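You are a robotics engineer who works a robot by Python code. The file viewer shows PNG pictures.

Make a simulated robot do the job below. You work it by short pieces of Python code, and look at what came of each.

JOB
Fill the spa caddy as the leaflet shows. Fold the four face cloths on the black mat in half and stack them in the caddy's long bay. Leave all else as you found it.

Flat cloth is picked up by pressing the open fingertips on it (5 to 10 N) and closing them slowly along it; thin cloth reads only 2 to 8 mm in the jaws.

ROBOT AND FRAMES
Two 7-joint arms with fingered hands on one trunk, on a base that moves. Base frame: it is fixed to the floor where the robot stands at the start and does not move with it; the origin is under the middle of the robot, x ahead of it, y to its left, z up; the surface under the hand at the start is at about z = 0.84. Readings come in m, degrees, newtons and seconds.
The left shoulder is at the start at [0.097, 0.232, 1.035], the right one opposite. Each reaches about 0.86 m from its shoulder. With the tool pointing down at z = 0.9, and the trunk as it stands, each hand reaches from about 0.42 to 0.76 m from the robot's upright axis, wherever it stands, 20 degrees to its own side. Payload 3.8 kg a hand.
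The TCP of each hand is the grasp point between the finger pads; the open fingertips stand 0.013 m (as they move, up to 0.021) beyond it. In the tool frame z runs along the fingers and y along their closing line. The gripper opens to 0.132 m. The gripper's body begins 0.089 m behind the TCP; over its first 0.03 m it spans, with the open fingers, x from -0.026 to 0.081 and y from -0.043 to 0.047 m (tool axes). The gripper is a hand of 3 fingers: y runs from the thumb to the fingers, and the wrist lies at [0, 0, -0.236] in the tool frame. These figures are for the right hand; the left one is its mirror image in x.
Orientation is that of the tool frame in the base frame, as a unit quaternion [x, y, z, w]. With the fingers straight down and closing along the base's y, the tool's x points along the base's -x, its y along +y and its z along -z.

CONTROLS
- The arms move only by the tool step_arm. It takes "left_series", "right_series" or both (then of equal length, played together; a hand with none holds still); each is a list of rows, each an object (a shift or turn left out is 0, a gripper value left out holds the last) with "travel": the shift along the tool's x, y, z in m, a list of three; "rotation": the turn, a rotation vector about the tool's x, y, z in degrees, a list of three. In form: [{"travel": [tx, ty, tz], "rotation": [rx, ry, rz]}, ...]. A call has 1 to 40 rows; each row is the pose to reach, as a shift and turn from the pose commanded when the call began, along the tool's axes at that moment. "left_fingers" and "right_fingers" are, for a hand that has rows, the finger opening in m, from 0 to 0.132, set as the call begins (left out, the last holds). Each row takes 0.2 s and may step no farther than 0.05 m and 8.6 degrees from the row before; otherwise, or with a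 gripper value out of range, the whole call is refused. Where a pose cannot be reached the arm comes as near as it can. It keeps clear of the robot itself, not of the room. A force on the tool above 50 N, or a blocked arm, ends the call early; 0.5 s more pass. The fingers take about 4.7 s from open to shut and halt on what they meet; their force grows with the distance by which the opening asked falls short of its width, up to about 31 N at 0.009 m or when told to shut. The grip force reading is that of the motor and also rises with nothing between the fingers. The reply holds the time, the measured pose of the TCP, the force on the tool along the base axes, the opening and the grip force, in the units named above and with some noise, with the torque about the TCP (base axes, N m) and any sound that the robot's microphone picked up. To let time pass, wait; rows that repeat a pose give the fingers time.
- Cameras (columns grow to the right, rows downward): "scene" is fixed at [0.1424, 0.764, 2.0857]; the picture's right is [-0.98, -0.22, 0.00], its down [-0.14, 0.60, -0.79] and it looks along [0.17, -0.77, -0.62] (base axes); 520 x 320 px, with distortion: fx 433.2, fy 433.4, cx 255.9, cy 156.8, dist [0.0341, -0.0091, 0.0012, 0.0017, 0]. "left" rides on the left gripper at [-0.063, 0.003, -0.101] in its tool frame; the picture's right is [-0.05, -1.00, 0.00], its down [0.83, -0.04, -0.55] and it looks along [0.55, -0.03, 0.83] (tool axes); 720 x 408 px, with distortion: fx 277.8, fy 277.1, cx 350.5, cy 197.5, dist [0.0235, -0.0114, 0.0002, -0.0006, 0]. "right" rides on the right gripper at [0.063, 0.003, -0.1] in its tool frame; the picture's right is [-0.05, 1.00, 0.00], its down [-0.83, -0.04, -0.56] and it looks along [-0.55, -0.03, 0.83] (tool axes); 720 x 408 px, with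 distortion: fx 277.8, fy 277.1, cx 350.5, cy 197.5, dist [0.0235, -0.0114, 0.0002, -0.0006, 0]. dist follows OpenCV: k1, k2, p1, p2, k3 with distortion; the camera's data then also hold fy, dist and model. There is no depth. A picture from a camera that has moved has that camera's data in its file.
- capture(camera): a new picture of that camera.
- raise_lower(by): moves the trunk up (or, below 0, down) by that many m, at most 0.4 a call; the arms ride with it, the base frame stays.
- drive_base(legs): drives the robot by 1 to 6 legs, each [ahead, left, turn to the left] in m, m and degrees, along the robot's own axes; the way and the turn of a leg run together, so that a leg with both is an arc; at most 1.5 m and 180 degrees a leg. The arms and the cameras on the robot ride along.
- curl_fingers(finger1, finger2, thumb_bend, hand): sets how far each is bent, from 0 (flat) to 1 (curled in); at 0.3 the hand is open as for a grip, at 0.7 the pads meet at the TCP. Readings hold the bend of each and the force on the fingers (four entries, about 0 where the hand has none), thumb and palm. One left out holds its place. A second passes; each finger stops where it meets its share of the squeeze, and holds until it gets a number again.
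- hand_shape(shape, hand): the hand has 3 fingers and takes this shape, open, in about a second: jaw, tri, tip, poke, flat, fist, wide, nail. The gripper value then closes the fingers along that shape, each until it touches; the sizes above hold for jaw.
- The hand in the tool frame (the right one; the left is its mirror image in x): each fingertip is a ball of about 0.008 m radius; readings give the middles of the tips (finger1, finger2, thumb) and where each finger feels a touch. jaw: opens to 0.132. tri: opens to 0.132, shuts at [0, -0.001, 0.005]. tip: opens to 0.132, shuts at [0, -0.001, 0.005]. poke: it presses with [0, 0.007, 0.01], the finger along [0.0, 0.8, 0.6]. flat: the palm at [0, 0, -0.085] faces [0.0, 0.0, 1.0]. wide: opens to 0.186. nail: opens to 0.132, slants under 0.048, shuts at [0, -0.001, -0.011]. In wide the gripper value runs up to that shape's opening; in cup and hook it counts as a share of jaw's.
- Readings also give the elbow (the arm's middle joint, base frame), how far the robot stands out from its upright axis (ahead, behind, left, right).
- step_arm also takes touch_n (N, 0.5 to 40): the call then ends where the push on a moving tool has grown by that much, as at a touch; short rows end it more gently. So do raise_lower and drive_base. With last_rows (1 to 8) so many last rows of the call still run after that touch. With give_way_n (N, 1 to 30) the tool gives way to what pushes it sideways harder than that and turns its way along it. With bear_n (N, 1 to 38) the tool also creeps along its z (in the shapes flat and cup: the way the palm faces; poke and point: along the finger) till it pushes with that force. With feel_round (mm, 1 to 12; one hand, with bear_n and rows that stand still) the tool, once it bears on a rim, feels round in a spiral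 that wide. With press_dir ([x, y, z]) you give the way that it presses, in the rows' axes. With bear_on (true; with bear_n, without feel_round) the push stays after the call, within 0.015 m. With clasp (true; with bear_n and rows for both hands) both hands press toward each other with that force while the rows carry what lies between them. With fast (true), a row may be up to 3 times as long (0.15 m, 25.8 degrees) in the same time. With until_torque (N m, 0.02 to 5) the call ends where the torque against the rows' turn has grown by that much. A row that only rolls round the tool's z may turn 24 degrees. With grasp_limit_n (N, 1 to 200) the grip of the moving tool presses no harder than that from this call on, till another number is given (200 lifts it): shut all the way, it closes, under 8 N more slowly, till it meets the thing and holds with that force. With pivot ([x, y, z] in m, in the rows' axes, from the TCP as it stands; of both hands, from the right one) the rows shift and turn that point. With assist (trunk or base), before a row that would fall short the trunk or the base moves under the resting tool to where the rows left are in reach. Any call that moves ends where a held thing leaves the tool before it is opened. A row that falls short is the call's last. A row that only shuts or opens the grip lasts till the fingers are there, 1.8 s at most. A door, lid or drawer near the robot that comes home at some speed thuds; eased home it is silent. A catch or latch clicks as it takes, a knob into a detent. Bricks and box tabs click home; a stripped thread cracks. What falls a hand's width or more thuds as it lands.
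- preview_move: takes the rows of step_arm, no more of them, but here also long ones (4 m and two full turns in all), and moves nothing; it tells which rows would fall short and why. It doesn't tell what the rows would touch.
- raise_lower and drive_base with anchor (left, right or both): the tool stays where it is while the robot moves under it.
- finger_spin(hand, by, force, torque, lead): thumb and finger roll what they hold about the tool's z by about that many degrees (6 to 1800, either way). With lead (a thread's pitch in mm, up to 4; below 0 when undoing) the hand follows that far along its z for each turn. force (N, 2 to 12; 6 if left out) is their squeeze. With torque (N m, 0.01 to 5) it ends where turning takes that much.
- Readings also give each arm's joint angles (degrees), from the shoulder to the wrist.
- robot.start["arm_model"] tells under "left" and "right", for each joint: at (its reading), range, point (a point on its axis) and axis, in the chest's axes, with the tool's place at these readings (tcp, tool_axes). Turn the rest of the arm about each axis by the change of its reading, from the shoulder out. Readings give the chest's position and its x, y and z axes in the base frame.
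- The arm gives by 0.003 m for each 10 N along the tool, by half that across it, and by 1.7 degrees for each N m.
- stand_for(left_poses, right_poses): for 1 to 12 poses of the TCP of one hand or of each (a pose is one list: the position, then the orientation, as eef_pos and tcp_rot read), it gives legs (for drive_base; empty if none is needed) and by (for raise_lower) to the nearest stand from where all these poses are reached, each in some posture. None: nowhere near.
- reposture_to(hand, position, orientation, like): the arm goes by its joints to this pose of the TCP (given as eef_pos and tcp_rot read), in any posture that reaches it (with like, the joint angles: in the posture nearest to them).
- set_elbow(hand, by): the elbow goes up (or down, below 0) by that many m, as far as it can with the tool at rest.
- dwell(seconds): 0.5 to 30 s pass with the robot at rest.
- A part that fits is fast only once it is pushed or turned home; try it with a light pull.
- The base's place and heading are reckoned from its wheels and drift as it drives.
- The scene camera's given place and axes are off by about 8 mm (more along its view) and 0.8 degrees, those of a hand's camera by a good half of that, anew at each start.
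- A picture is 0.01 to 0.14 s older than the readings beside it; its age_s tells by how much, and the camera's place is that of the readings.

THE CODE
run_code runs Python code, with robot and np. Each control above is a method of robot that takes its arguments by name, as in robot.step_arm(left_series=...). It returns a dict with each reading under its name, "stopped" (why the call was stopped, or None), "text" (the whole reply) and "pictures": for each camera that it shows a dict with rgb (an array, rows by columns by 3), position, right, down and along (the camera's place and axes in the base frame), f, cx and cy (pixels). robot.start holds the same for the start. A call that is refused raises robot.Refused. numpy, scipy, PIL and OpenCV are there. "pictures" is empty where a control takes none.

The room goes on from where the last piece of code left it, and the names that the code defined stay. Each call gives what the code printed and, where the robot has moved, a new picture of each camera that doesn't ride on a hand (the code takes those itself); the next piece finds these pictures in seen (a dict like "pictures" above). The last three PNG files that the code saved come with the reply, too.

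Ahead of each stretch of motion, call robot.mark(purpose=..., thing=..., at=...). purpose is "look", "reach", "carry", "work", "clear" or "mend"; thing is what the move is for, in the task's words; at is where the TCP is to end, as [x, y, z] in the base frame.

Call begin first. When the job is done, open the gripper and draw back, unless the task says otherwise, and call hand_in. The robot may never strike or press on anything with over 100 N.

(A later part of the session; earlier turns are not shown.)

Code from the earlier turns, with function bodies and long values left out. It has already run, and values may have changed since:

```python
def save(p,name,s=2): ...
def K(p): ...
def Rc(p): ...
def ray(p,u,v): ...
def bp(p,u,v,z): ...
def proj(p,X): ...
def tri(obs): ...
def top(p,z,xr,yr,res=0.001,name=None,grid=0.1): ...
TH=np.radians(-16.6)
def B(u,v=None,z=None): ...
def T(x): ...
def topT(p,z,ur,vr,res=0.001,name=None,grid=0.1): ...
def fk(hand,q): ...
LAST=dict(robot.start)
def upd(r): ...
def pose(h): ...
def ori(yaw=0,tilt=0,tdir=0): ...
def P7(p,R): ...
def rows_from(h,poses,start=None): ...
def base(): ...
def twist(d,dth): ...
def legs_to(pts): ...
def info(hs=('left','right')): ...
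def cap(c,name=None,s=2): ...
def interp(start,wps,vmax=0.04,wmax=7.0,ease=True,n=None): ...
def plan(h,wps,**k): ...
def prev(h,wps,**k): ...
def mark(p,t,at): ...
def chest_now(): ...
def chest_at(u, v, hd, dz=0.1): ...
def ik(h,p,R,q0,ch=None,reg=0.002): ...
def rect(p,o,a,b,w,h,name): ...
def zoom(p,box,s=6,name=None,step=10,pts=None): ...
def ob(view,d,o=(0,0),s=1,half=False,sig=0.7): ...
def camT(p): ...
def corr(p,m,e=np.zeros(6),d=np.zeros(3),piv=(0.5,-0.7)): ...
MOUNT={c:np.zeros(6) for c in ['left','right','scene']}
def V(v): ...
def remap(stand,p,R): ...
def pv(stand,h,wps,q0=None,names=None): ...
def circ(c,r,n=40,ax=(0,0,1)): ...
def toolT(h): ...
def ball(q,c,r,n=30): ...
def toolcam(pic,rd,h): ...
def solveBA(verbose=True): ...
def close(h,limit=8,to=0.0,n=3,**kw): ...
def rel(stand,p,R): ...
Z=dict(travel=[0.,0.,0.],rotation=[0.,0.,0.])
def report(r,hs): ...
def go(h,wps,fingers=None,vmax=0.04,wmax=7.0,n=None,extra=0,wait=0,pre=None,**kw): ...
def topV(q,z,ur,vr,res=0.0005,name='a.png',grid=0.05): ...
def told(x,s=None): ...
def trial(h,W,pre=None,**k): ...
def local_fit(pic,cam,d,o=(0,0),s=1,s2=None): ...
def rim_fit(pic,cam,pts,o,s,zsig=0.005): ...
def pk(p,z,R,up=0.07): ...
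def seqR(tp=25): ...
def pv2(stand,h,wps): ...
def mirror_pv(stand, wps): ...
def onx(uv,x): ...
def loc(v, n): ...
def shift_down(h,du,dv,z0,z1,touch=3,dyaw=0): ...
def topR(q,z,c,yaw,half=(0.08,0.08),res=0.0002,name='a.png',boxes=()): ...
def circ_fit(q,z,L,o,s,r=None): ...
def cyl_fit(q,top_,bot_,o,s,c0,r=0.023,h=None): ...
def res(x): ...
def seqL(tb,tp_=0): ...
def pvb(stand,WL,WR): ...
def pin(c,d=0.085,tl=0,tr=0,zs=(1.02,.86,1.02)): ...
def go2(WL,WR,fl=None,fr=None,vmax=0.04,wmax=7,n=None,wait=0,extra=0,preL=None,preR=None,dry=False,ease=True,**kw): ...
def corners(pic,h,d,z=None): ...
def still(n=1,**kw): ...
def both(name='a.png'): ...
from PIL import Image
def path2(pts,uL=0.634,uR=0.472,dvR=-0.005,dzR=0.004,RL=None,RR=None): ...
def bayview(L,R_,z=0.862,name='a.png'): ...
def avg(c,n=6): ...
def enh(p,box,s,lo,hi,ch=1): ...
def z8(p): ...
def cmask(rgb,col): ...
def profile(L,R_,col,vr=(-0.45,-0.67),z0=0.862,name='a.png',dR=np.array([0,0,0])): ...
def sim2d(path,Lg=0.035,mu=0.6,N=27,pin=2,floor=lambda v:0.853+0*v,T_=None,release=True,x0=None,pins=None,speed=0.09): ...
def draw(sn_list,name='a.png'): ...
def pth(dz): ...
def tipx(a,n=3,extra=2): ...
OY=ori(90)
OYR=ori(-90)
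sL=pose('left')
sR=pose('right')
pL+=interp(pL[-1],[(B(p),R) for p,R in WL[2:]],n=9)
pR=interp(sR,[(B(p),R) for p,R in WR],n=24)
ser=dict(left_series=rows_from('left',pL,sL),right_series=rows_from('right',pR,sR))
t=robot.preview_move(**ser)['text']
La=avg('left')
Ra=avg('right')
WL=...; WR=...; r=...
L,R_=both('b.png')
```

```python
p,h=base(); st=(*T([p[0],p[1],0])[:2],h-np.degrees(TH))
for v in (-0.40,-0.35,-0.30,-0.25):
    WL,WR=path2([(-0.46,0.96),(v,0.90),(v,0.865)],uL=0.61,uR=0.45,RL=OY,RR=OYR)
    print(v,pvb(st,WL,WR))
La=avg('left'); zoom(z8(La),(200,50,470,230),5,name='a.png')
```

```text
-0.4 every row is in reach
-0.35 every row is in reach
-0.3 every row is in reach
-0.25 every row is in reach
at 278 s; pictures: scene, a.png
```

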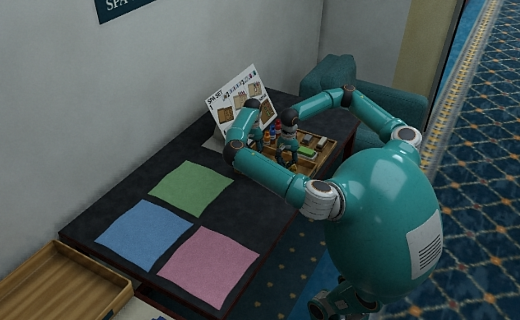

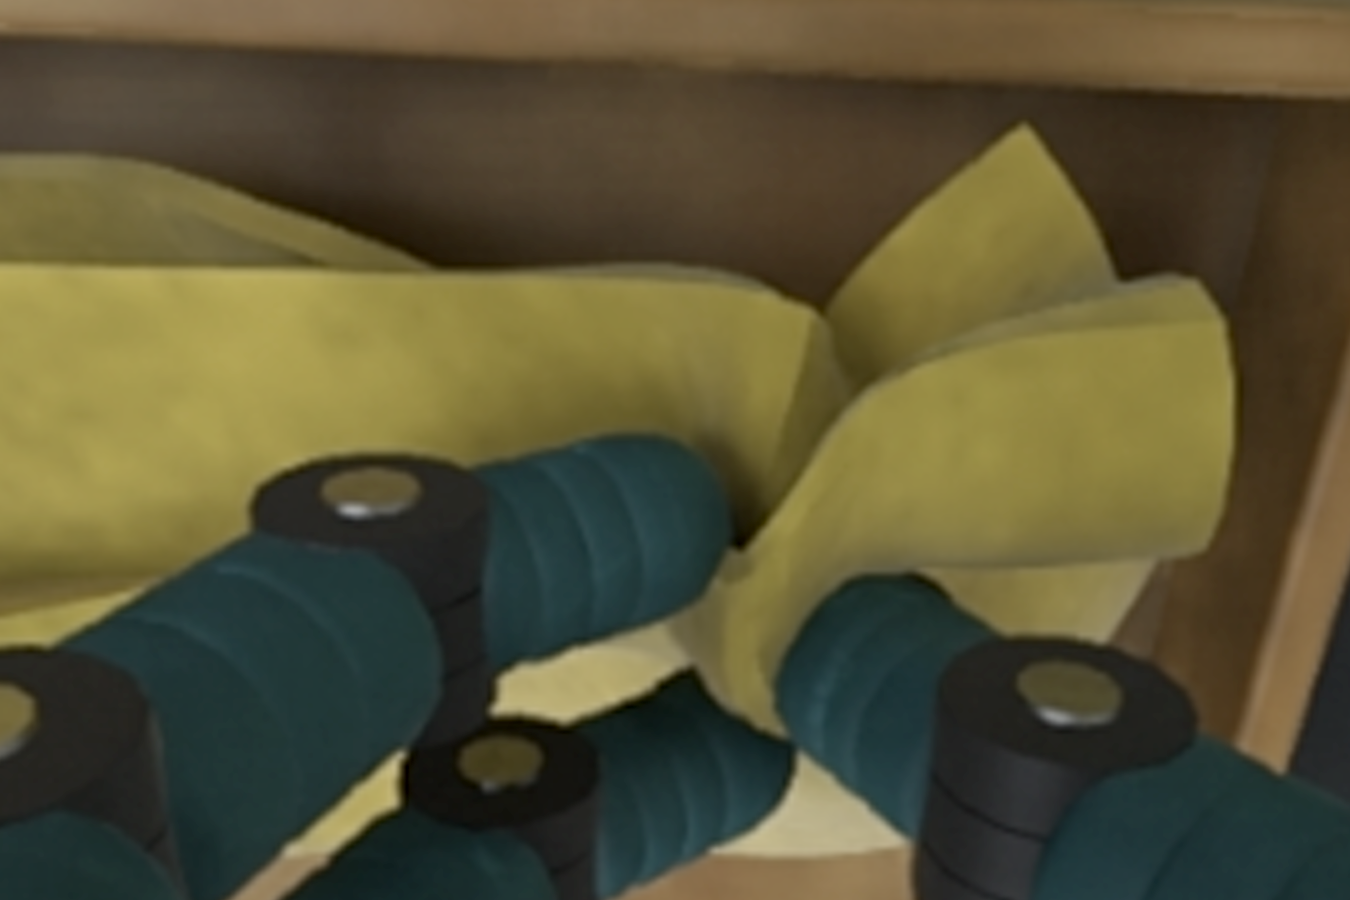

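```python
mark('mend','yellow face cloth',(0.612,-0.262,0.872))
WL=[((0.635,-0.47,0.975),OY),((0.62,-0.40,0.95),OY),((0.612,-0.33,0.895),OY),((0.612,-0.262,0.872),OY)]
WR=[((0.476,-0.475,0.979),OYR),((0.461,-0.405,0.954),OYR),((0.453,-0.335,0.899),OYR),((0.453,-0.267,0.876),OYR)]
r=go2(WL,WR,vmax=0.022)
L,R_=both('b.png')
def matview(L,R_,c=(0.53,-0.29),z=0.85,name='a.png',half=(0.2,0.19)):
    I1=topR(corr(L,MOUNT['left']),z,c,0,half=half,res=0.0005,name=None)
    I2=topR(corr(R_,MOUNT['right']),z+0.002,c,0,half=half,res=0.0005,name=None)
    Image.fromarray(np.hstack([np.array(I1),np.array(I2)])).save(name)
matview(L,R_)
```

```text
t 280.9 baseT [ 0.0751 -0.3887] -19.8 stopped None
left T [ 0.6139 -0.2615  0.8727] z [ 0.01  0.01 -1.  ] y [-1.   -0.   -0.01] gap 0.0044 gf 20.0 F [-2.3, -1.0, 0.3] q [93.4, 83.5, -76.2, 111.5, -86.8, 78.8, 69.5]
right T [ 0.4541 -0.2672  0.8753] z [-0.  0. -1.] y [ 1. -0. -0.] gap 0.0011 gf 19.7 F [1.7, 0.4, 0.1] q [120.0, -3.5, -79.5, 72.1, 94.1, -83.5, 80.6]
at 281 s; pictures: scene, b.png, a.png
```

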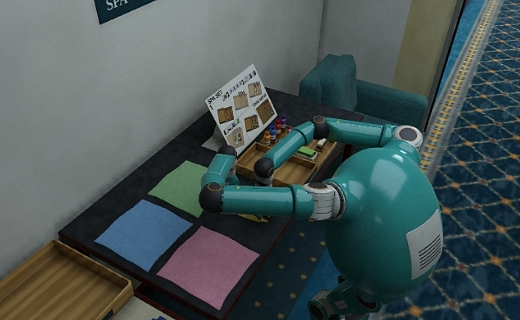

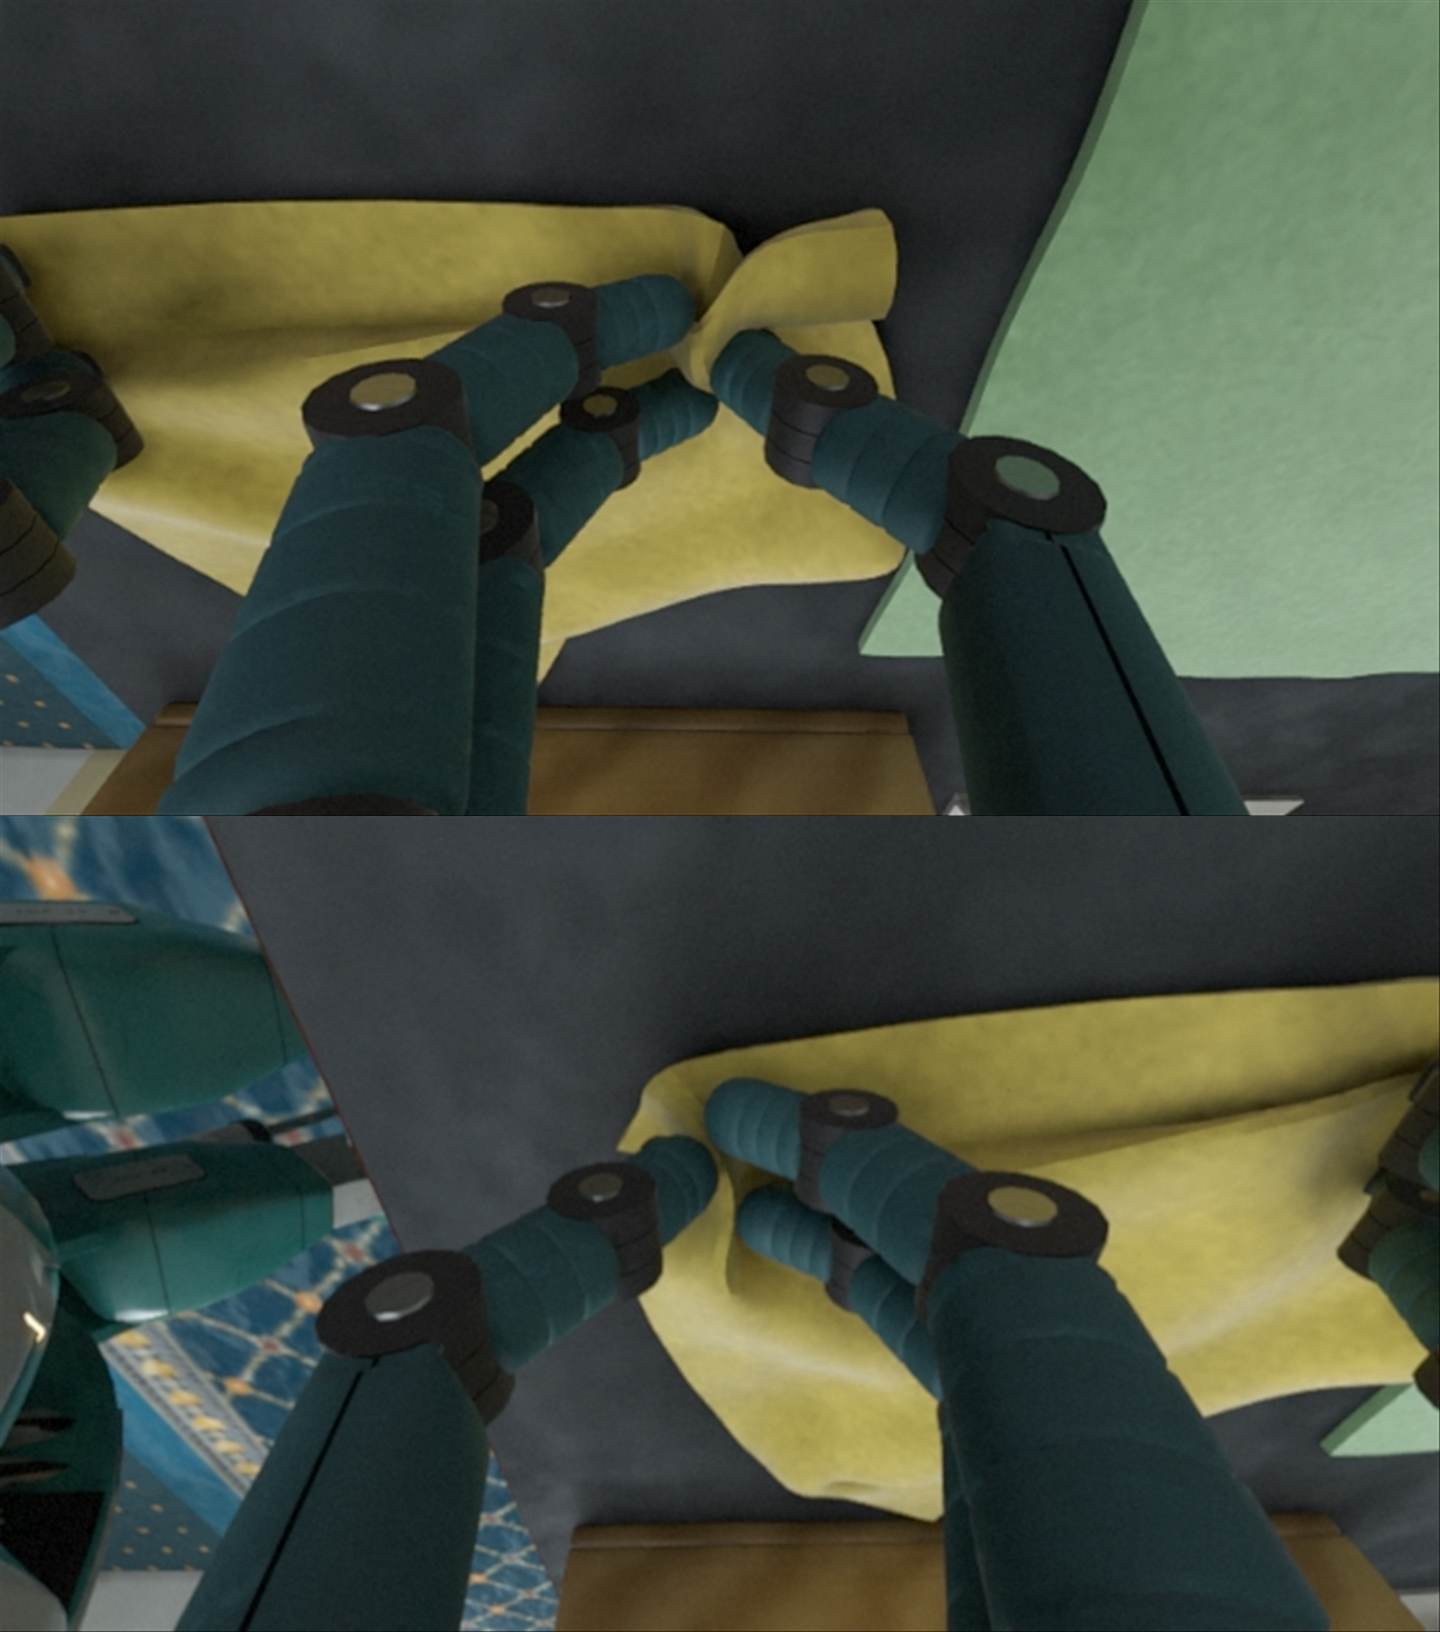

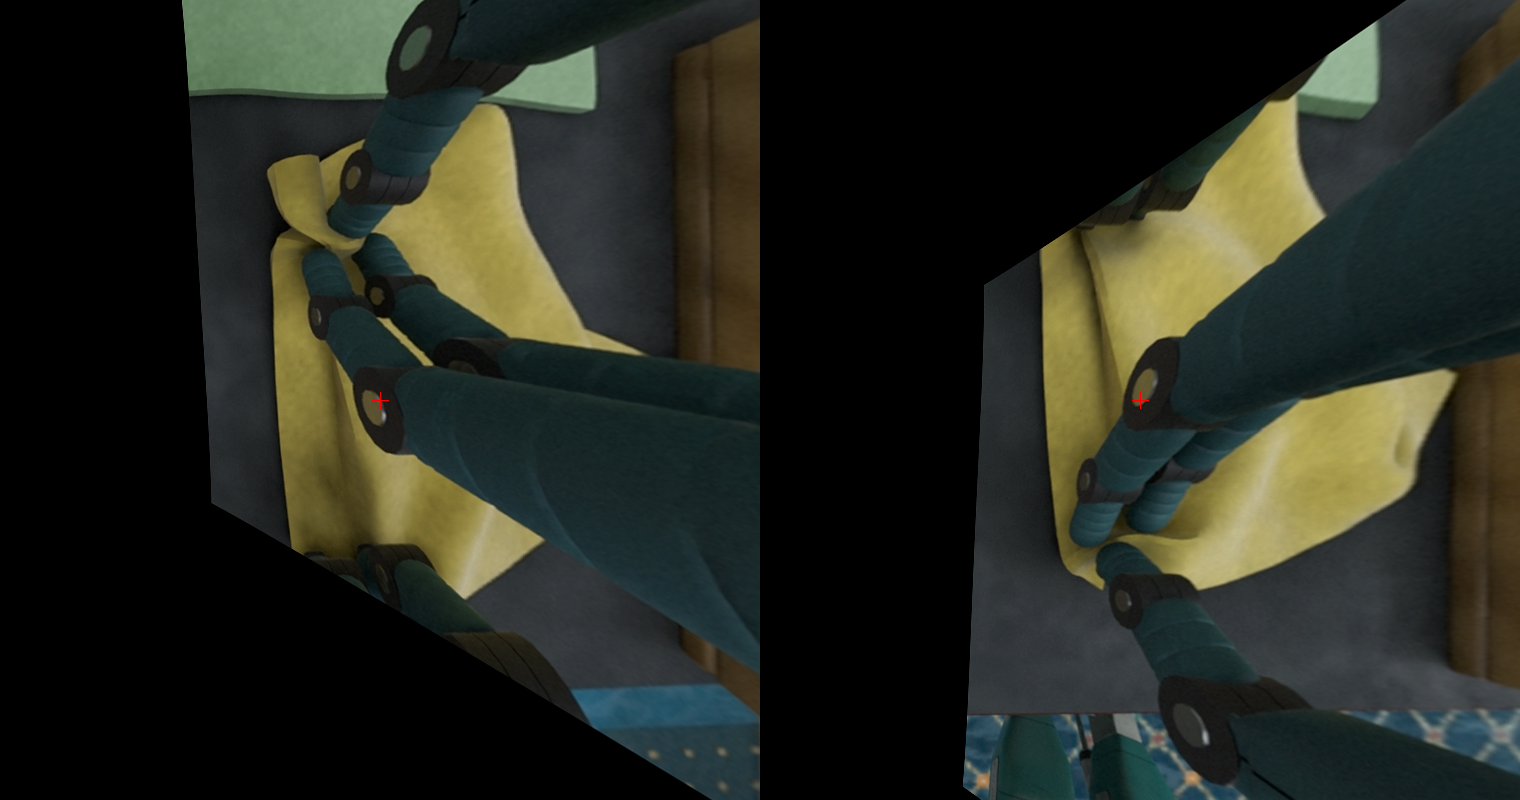

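```python
WL=[((0.611,-0.25,0.92),OY),((0.611,-0.275,0.89),OY),((0.611,-0.295,0.868),OY)]
WR=[((0.456,-0.255,0.915),OYR),((0.456,-0.275,0.893),OYR),((0.456,-0.29,0.880),OYR)]
r=go2(WL,WR,vmax=0.016)
r=go('left',[((0.615,-0.28,0.945),ori(45))],fingers=0.035,wait=4,pre=[((0.611,-0.295,0.895),OY)],vmax=0.02)
L,R_=both('b.png'); matview(L,R_)
```

```text
t 283.1 baseT [ 0.0751 -0.3887] -19.8 stopped None
left T [ 0.6114 -0.2946  0.8708] z [ 0.  0. -1.] y [-1. -0. -0.] gap 0.0044 gf 20.1 F [-0.8, 1.6, 5.6] q [94.1, 78.1, -75.4, 109.8, -87.5, 80.4, 73.2]
right T [ 0.4553 -0.2899  0.8797] z [-0.  0. -1.] y [ 1. -0. -0.] gap 0.0008 gf 19.5 F [0.6, 0.5, 0.0] q [118.7, 0.7, -79.0, 77.1, 93.5, -84.1, 81.2]
t 288.0 baseT [ 0.0751 -0.3887] -19.8 stopped None
left T [ 0.6145 -0.2802  0.9427] z [-0.   -0.01 -1.  ] y [-0.7   0.71 -0.  ] gap 0.0349 gf 0.1 F [-0.3, 0.0, -0.6] q [97.6, 82.4, -68.5, 109.3, -80.7, 88.7, 24.5]
at 288 s; pictures: scene, b.png, a.png
```

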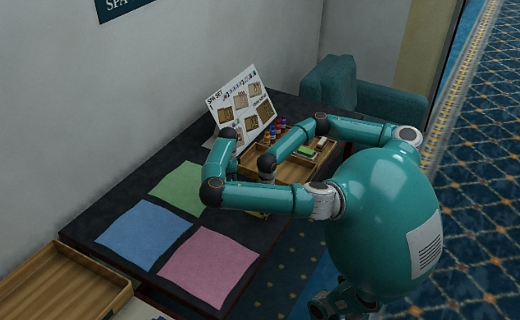

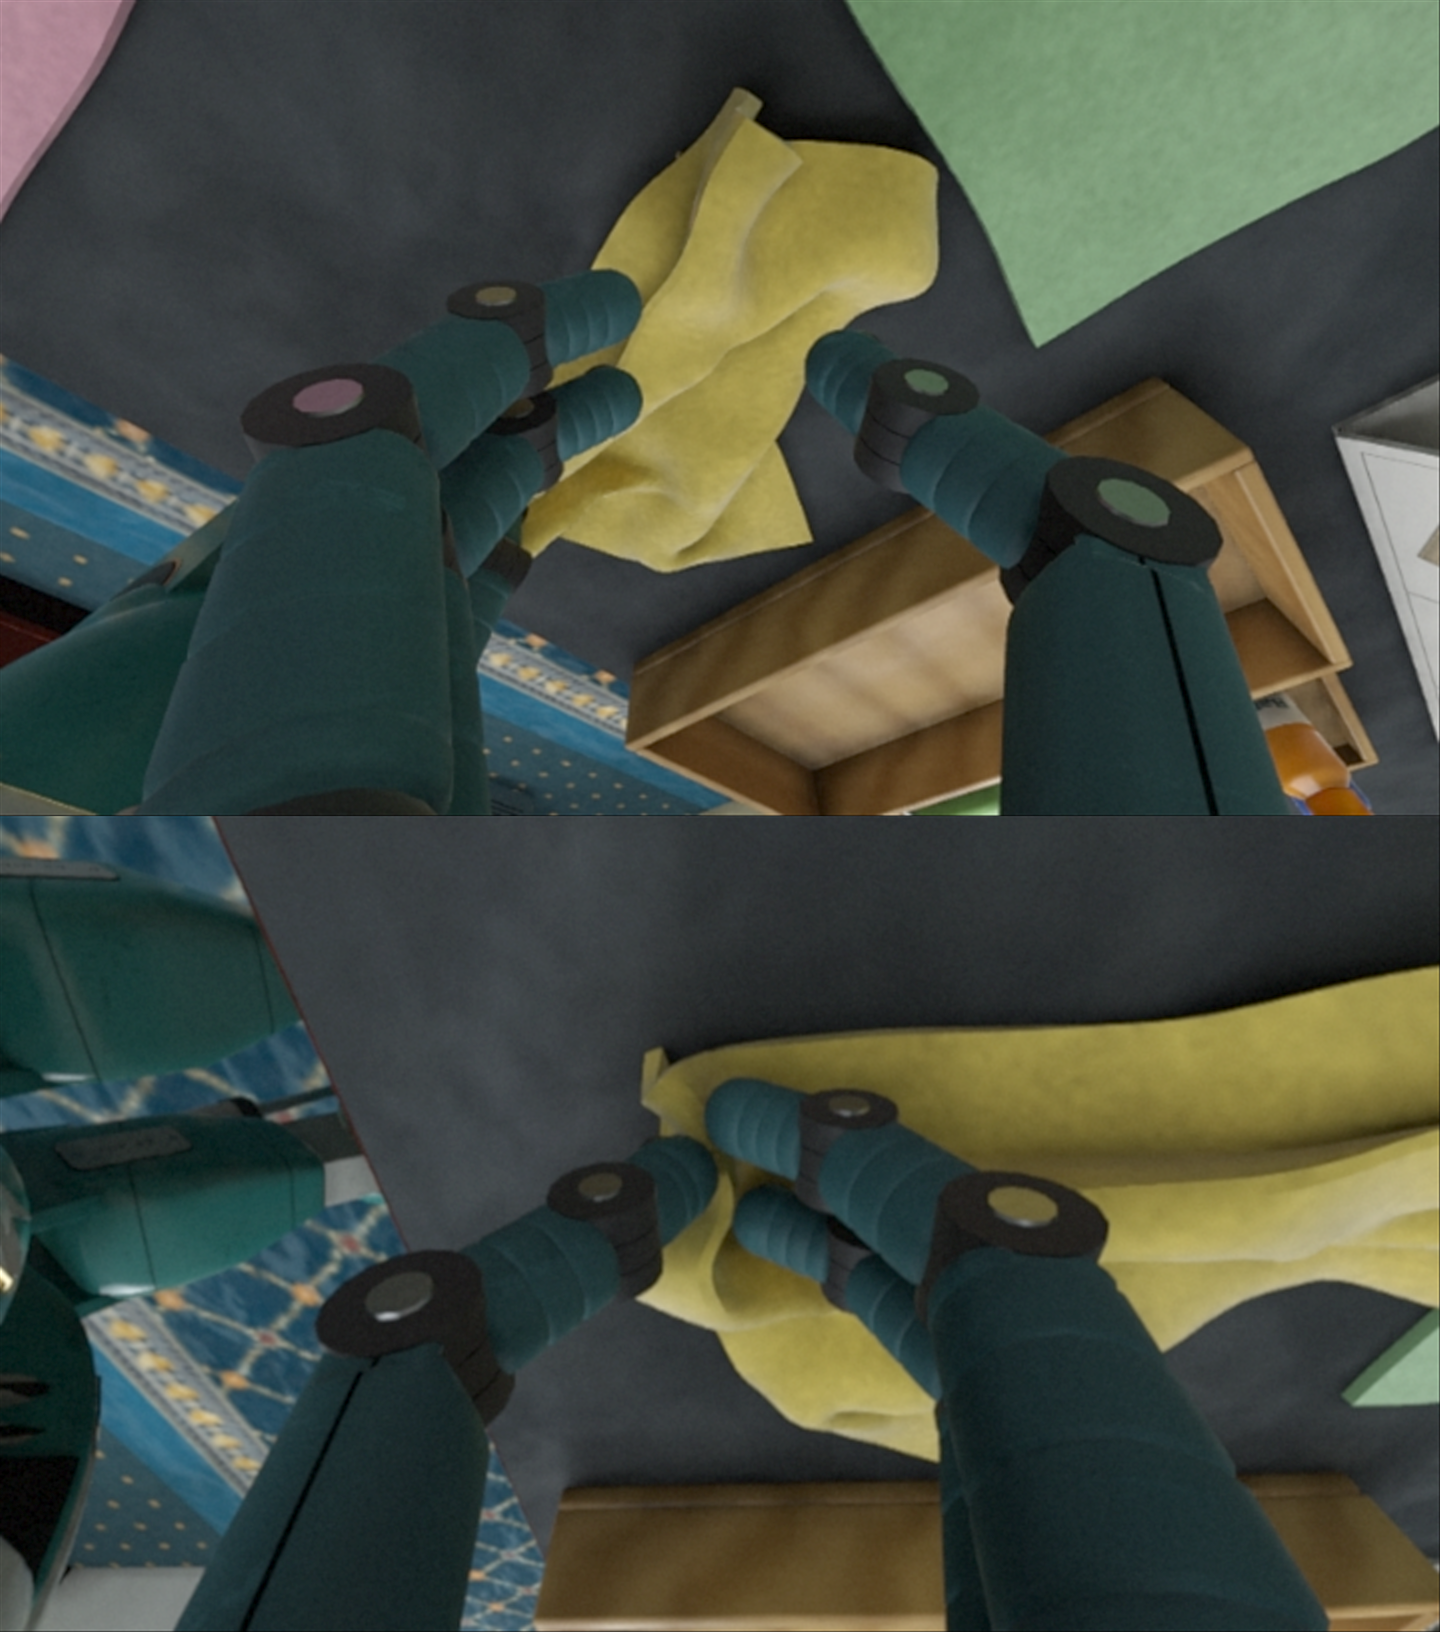

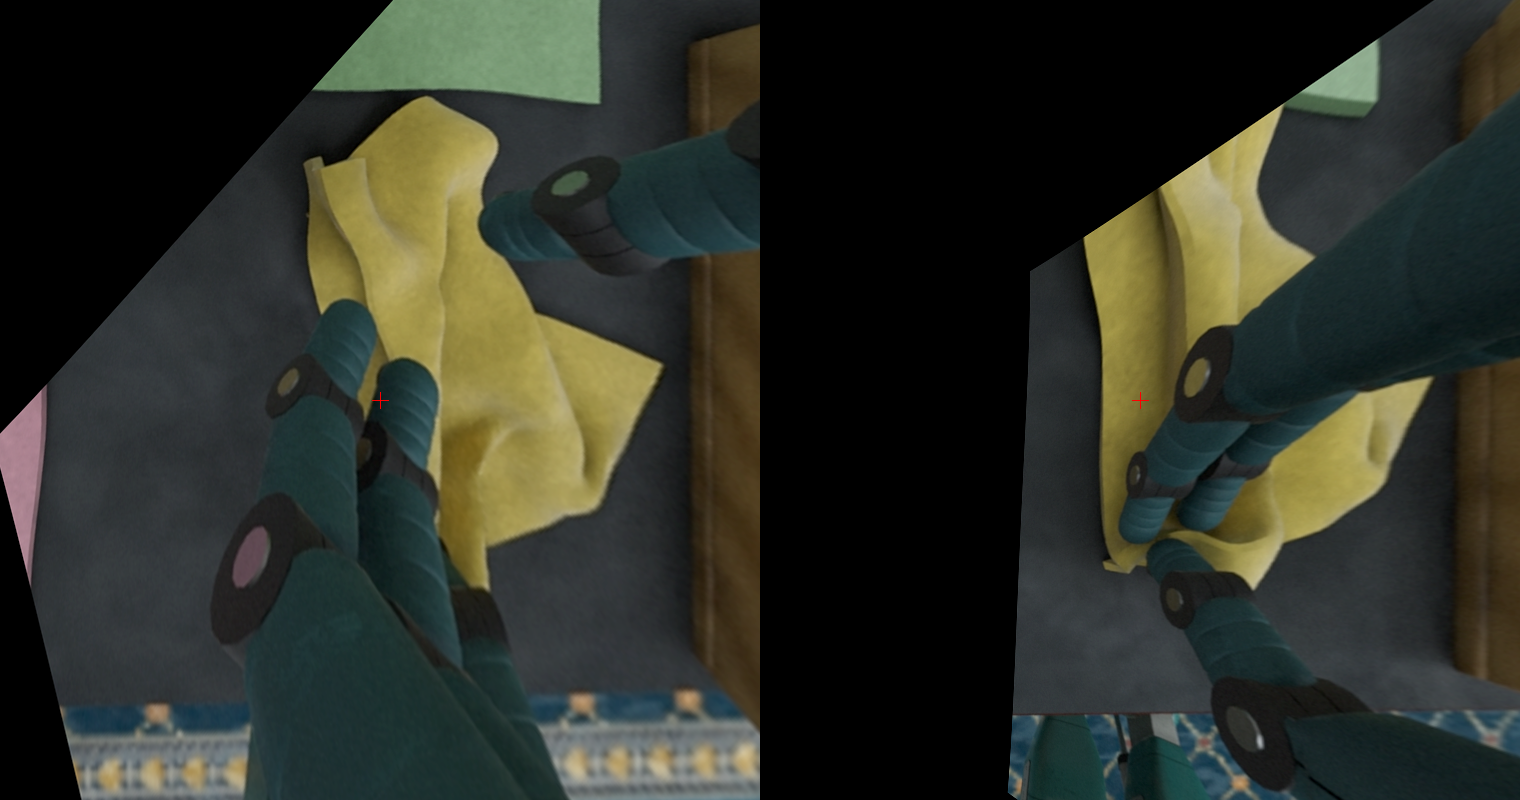

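```python
La=avg('left'); L45=dict(La)
zoom(z8(La),(290,30,490,200),7,name='a.png')
for z in (0.85,0.865,0.88): corners(L,'left',{'corner':(738,88),'corner2':(762,103),'tip':(678,152),'pleatL':(745,121),'pleatR':(801,160)},z=z)
print(corr(L,MOUNT['left'])['position'])
```

```text
left corner [ 0.6491 -0.2522  0.85  ]
left corner2 [ 0.6519 -0.2603  0.85  ]
left tip [ 0.6232 -0.2531  0.85  ]
left pleatL [ 0.6449 -0.2606  0.85  ]
left pleatR [ 0.6511 -0.2816  0.85  ]
left corner [ 0.6492 -0.2507  0.865 ]
left corner2 [ 0.6519 -0.2581  0.865 ]
left tip [ 0.6254 -0.2515  0.865 ]
left pleatL [ 0.6454 -0.2584  0.865 ]
left pleatR [ 0.6511 -0.2777  0.865 ]
left corner [ 0.6493 -0.2491  0.88  ]
left corner2 [ 0.6518 -0.2559  0.88  ]
left tip [ 0.6275 -0.2498  0.88  ]
left pleatL [ 0.6458 -0.2562  0.88  ]
left pleatR [ 0.6511 -0.2738  0.88  ]
[ 0.6508 -0.2321  1.0425]
at 288 s; pictures: a.png
```

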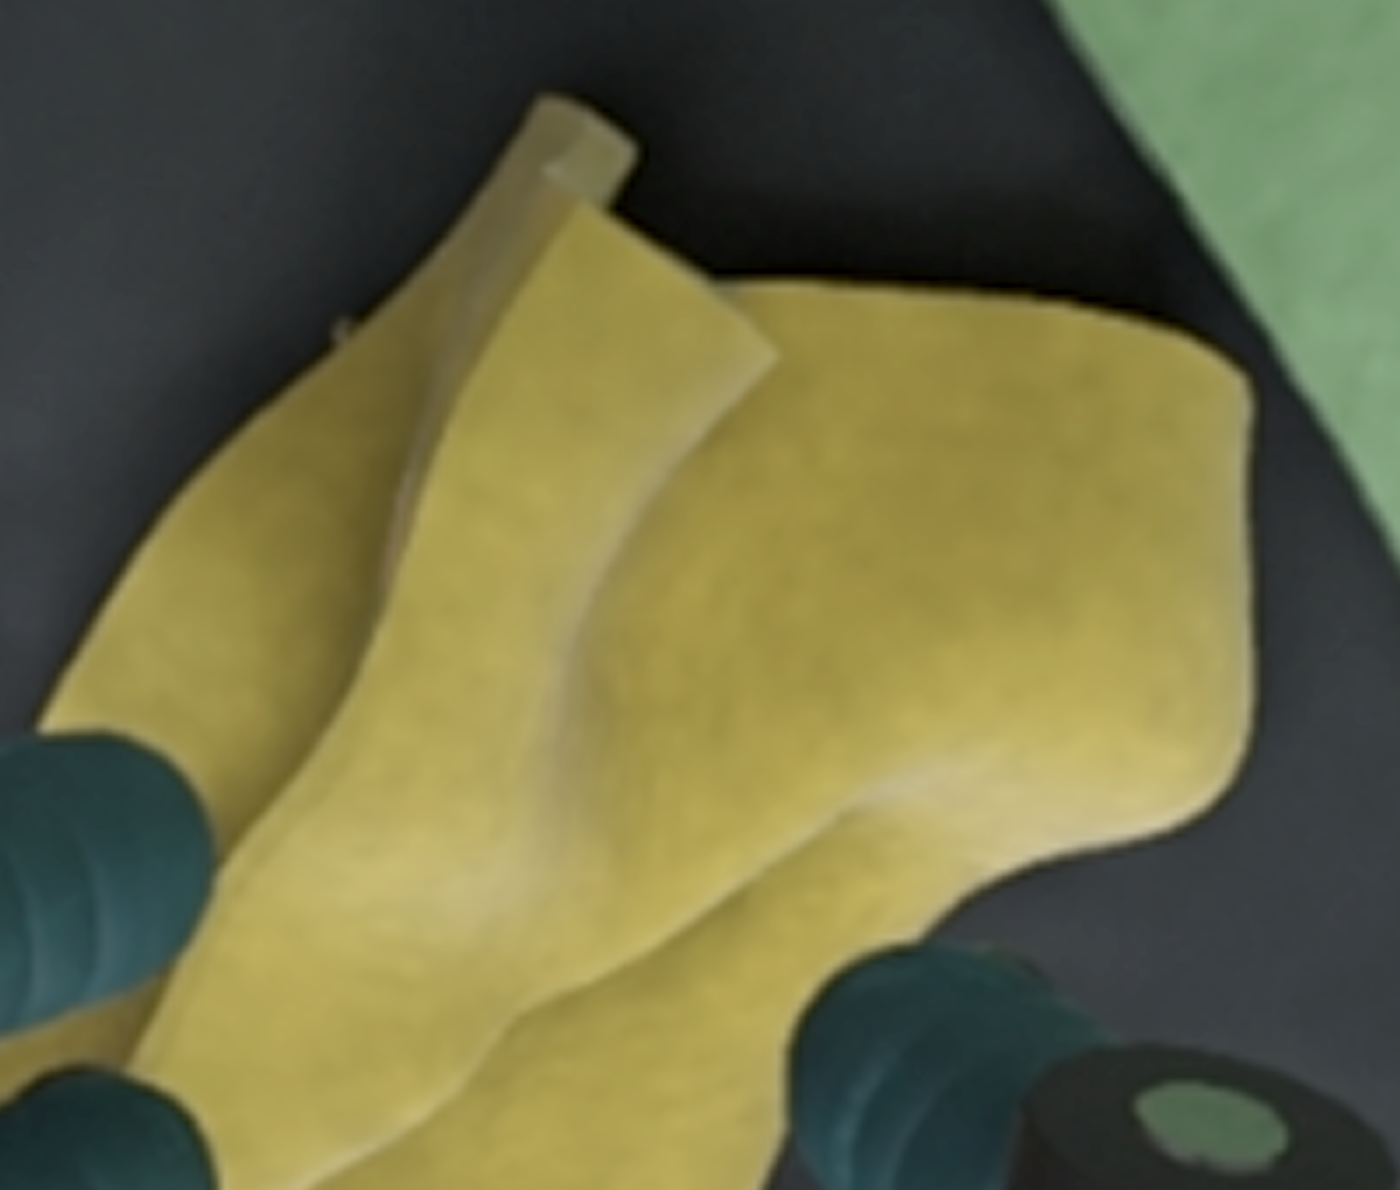

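```python
mark('mend','yellow face cloth',(0.587,-0.26,0.86))
r=go('left',[((0.592,-0.256,0.90),OY),((0.587,-0.26,0.870),OY)],fingers=0.03,vmax=0.014)
r=upd(robot.step_arm(left_series=[Z]*5,bear_n=6)); report(r,['left'])
L1=cap('left')
r=upd(robot.step_arm(left_series=[Z]*8,left_fingers=0.0,bear_n=6,grasp_limit_n=20)); report(r,['left'])
r=go2([((0.587,-0.262,0.89),OY),((0.587,-0.28,0.96),OY)],[((0.456,-0.288,0.90),OYR),((0.458,-0.285,0.964),OYR)],vmax=0.018)
L,R_=both('b.png'); zoom(L1,(200,60,520,300),4,name='a.png')
```

```text
t 290.4 baseT [ 0.0751 -0.3887] -19.8 stopped None
left T [ 0.5874 -0.2587  0.8693] z [ 0.  0. -1.] y [-1. -0. -0.] gap 0.0294 gf 0.1 F [-0.2, 0.0, 0.2] q [91.0, 85.3, -74.7, 117.2, -87.8, 78.4, 73.2]
t 291.7 baseT [ 0.0751 -0.3887] -19.8 stopped None
left T [ 0.5873 -0.2593  0.8592] z [ 0.01  0.   -1.  ] y [-1.   -0.   -0.01] gap 0.0302 gf 0.1 F [-0.3, 0.0, 2.6] q [89.9, 84.8, -75.1, 117.1, -89.1, 77.3, 73.6]
t 295.1 baseT [ 0.0751 -0.3887] -19.8 stopped None
left T [ 0.5869 -0.2596  0.8556] z [ 0.  0. -1.] y [-1. -0. -0.] gap 0.0034 gf 20.2 F [-1.0, 0.8, 5.6] q [89.4, 84.6, -75.1, 117.0, -89.4, 76.9, 73.5]
t 297.0 baseT [ 0.0751 -0.3887] -19.8 stopped None
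left T [ 0.5871 -0.2799  0.9577] z [-0. -0. -1.] y [-1. -0.  0.] gap 0.0021 gf 20.5 F [-0.5, -0.3, -0.7] q [99.2, 84.7, -68.0, 115.1, -78.7, 89.6, 74.0]
right T [ 0.4585 -0.2848  0.9639] z [ 0.   -0.01 -1.  ] y [1. 0. 0.] gap 0.0008 gf 19.8 F [0.0, 0.5, 0.0] q [125.6, 1.6, -71.4, 74.1, 98.3, -91.8, 79.3]
at 297 s; pictures: scene, b.png, a.png
```

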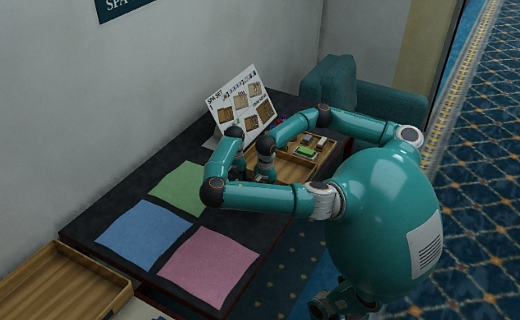

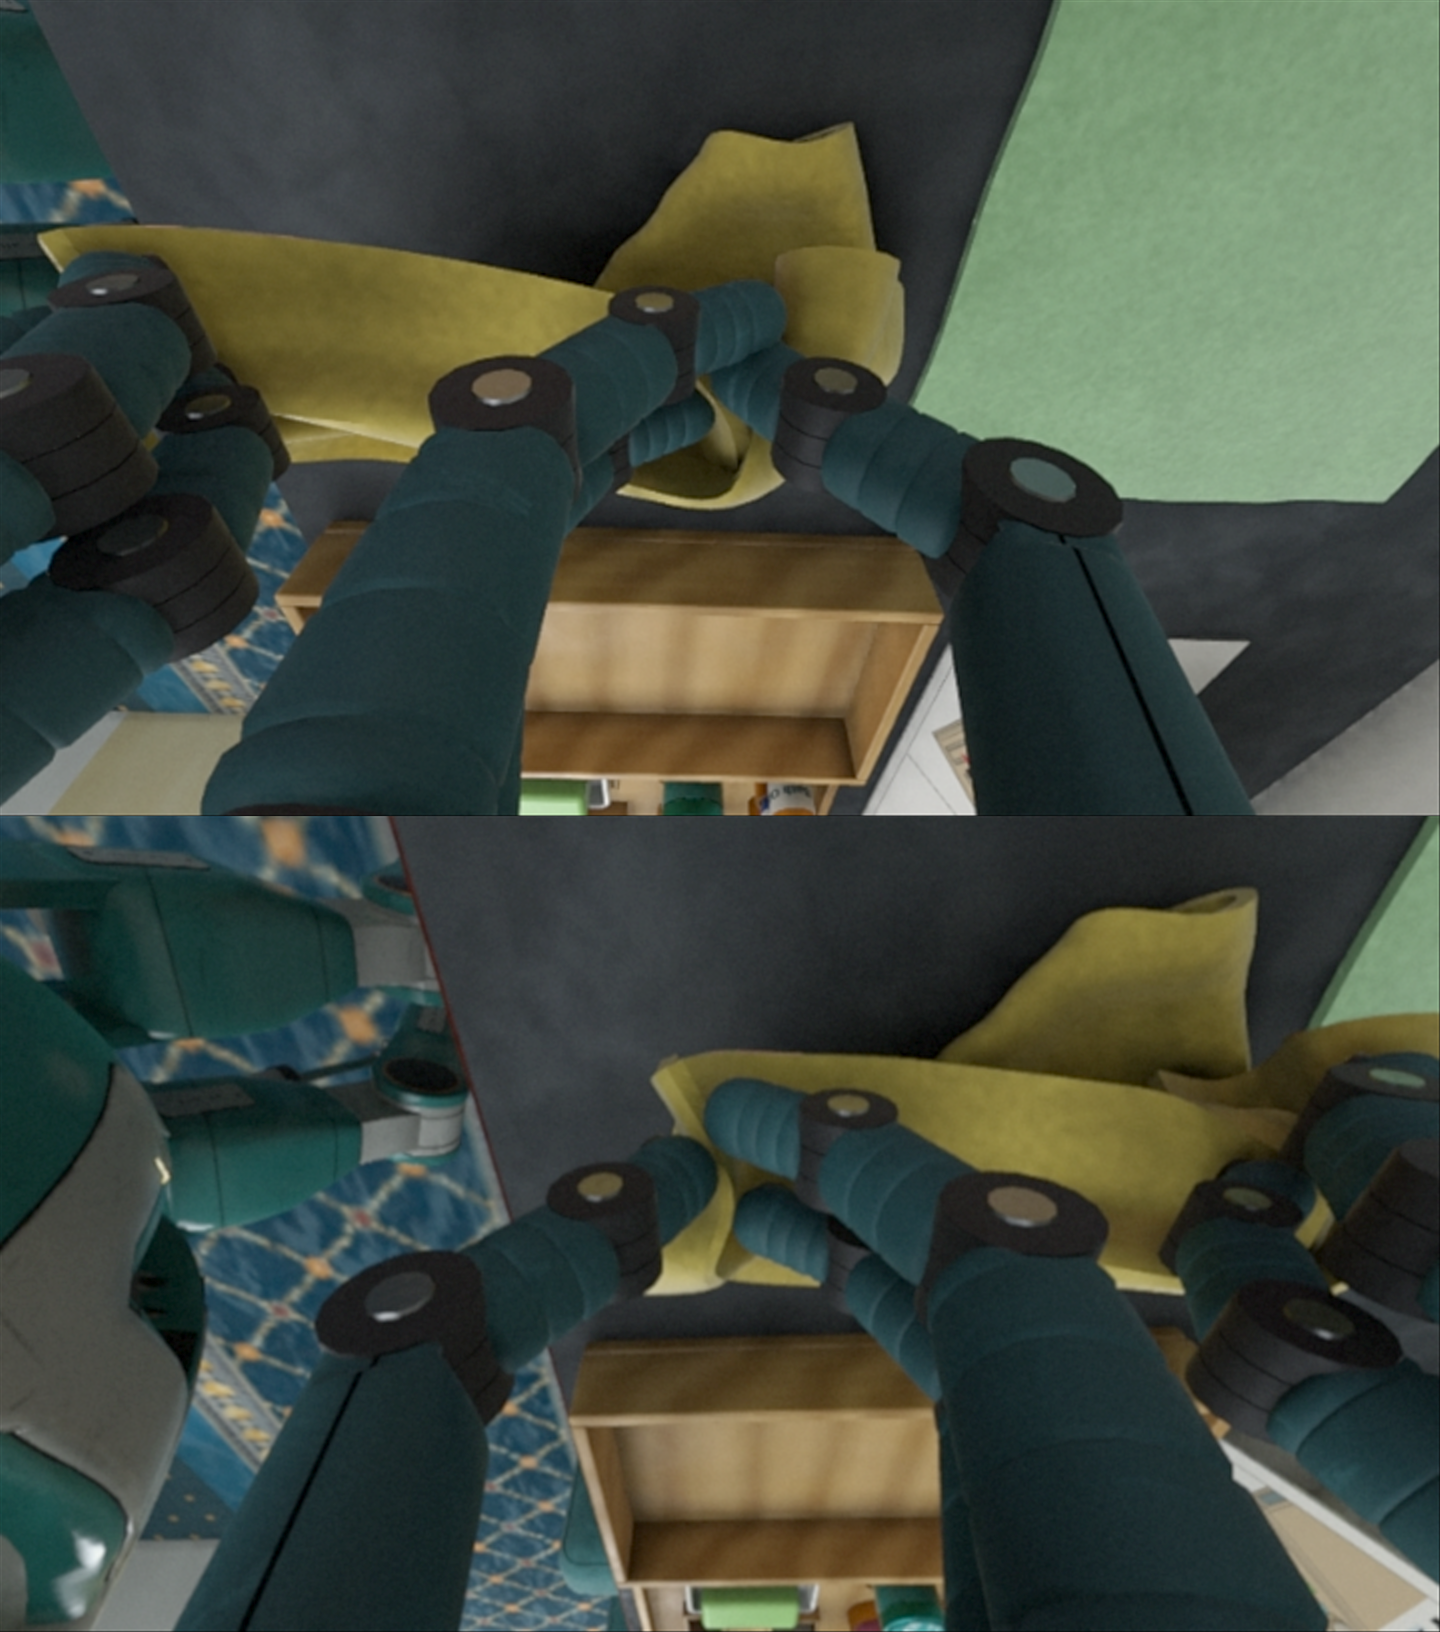

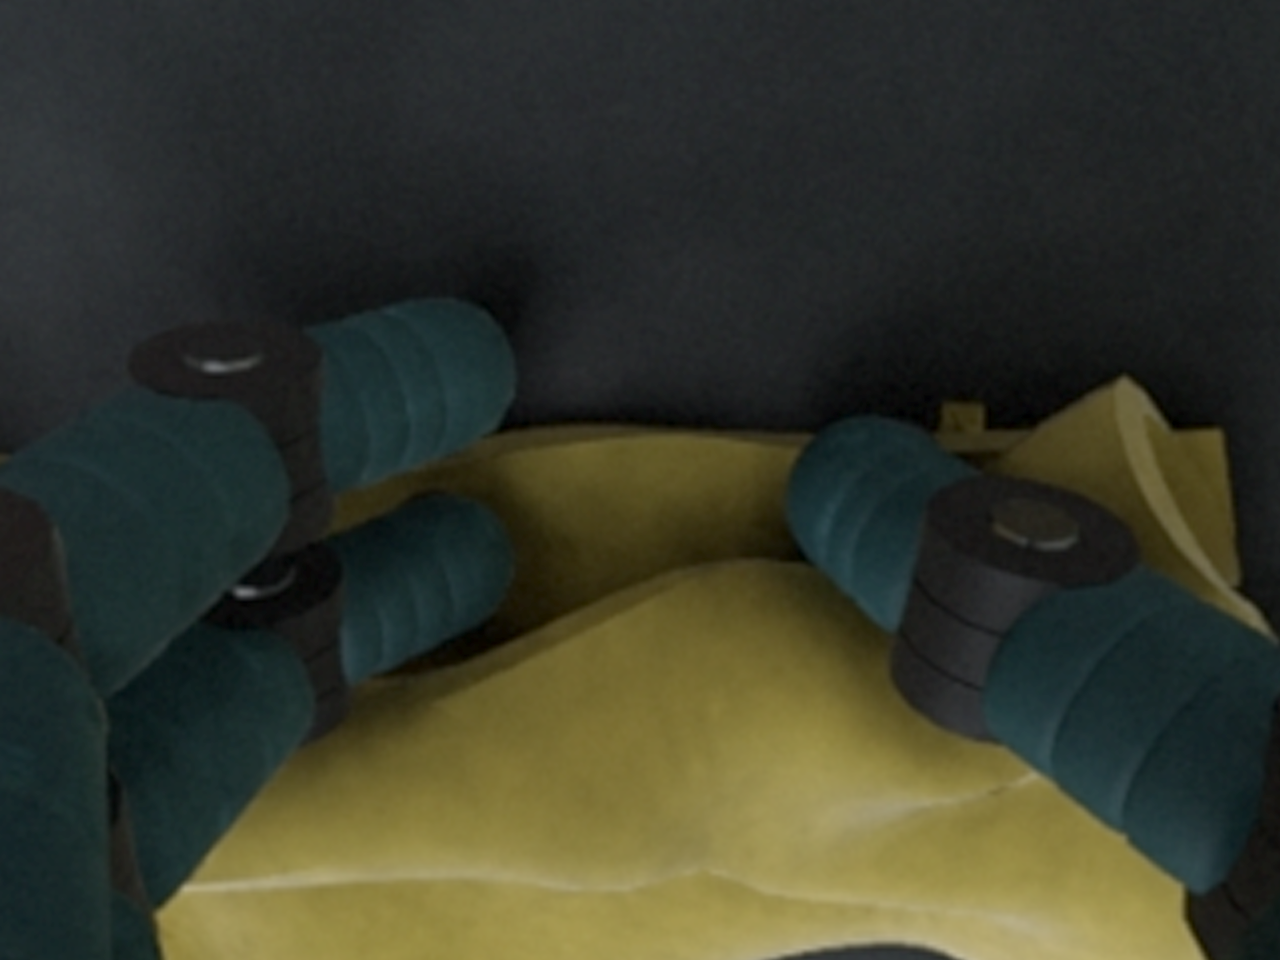

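```python
mark('mend','yellow face cloth',(0.59,-0.38,1.13))
r=go2([((0.588,-0.30,1.06),OY),((0.59,-0.38,1.13),OY)],[((0.457,-0.305,1.064),OYR),((0.457,-0.385,1.134),OYR)],vmax=0.022,extra=2)
L,R_=both('b.png'); Sa=avg('scene'); zoom(z8(Sa),(170,110,330,250),8,name='a.png')
```

```text
t 300.5 baseT [ 0.0751 -0.3887] -19.8 stopped None
left T [ 0.5899 -0.3804  1.1294] z [ 0.01  0.   -1.  ] y [-1.    0.   -0.01] gap 0.0021 gf 19.8 F [-0.5, -0.3, -0.8] q [128.1, 66.9, -73.4, 92.4, -66.0, 105.9, 77.8]
right T [ 0.4562 -0.3848  1.134 ] z [ 0.  0. -1.] y [1.   0.01 0.  ] gap 0.0008 gf 20.2 F [-0.4, 0.4, 0.2] q [139.1, 22.0, -66.8, 78.5, 116.1, -101.8, 72.2]
at 304 s; pictures: scene, b.png, a.png
```

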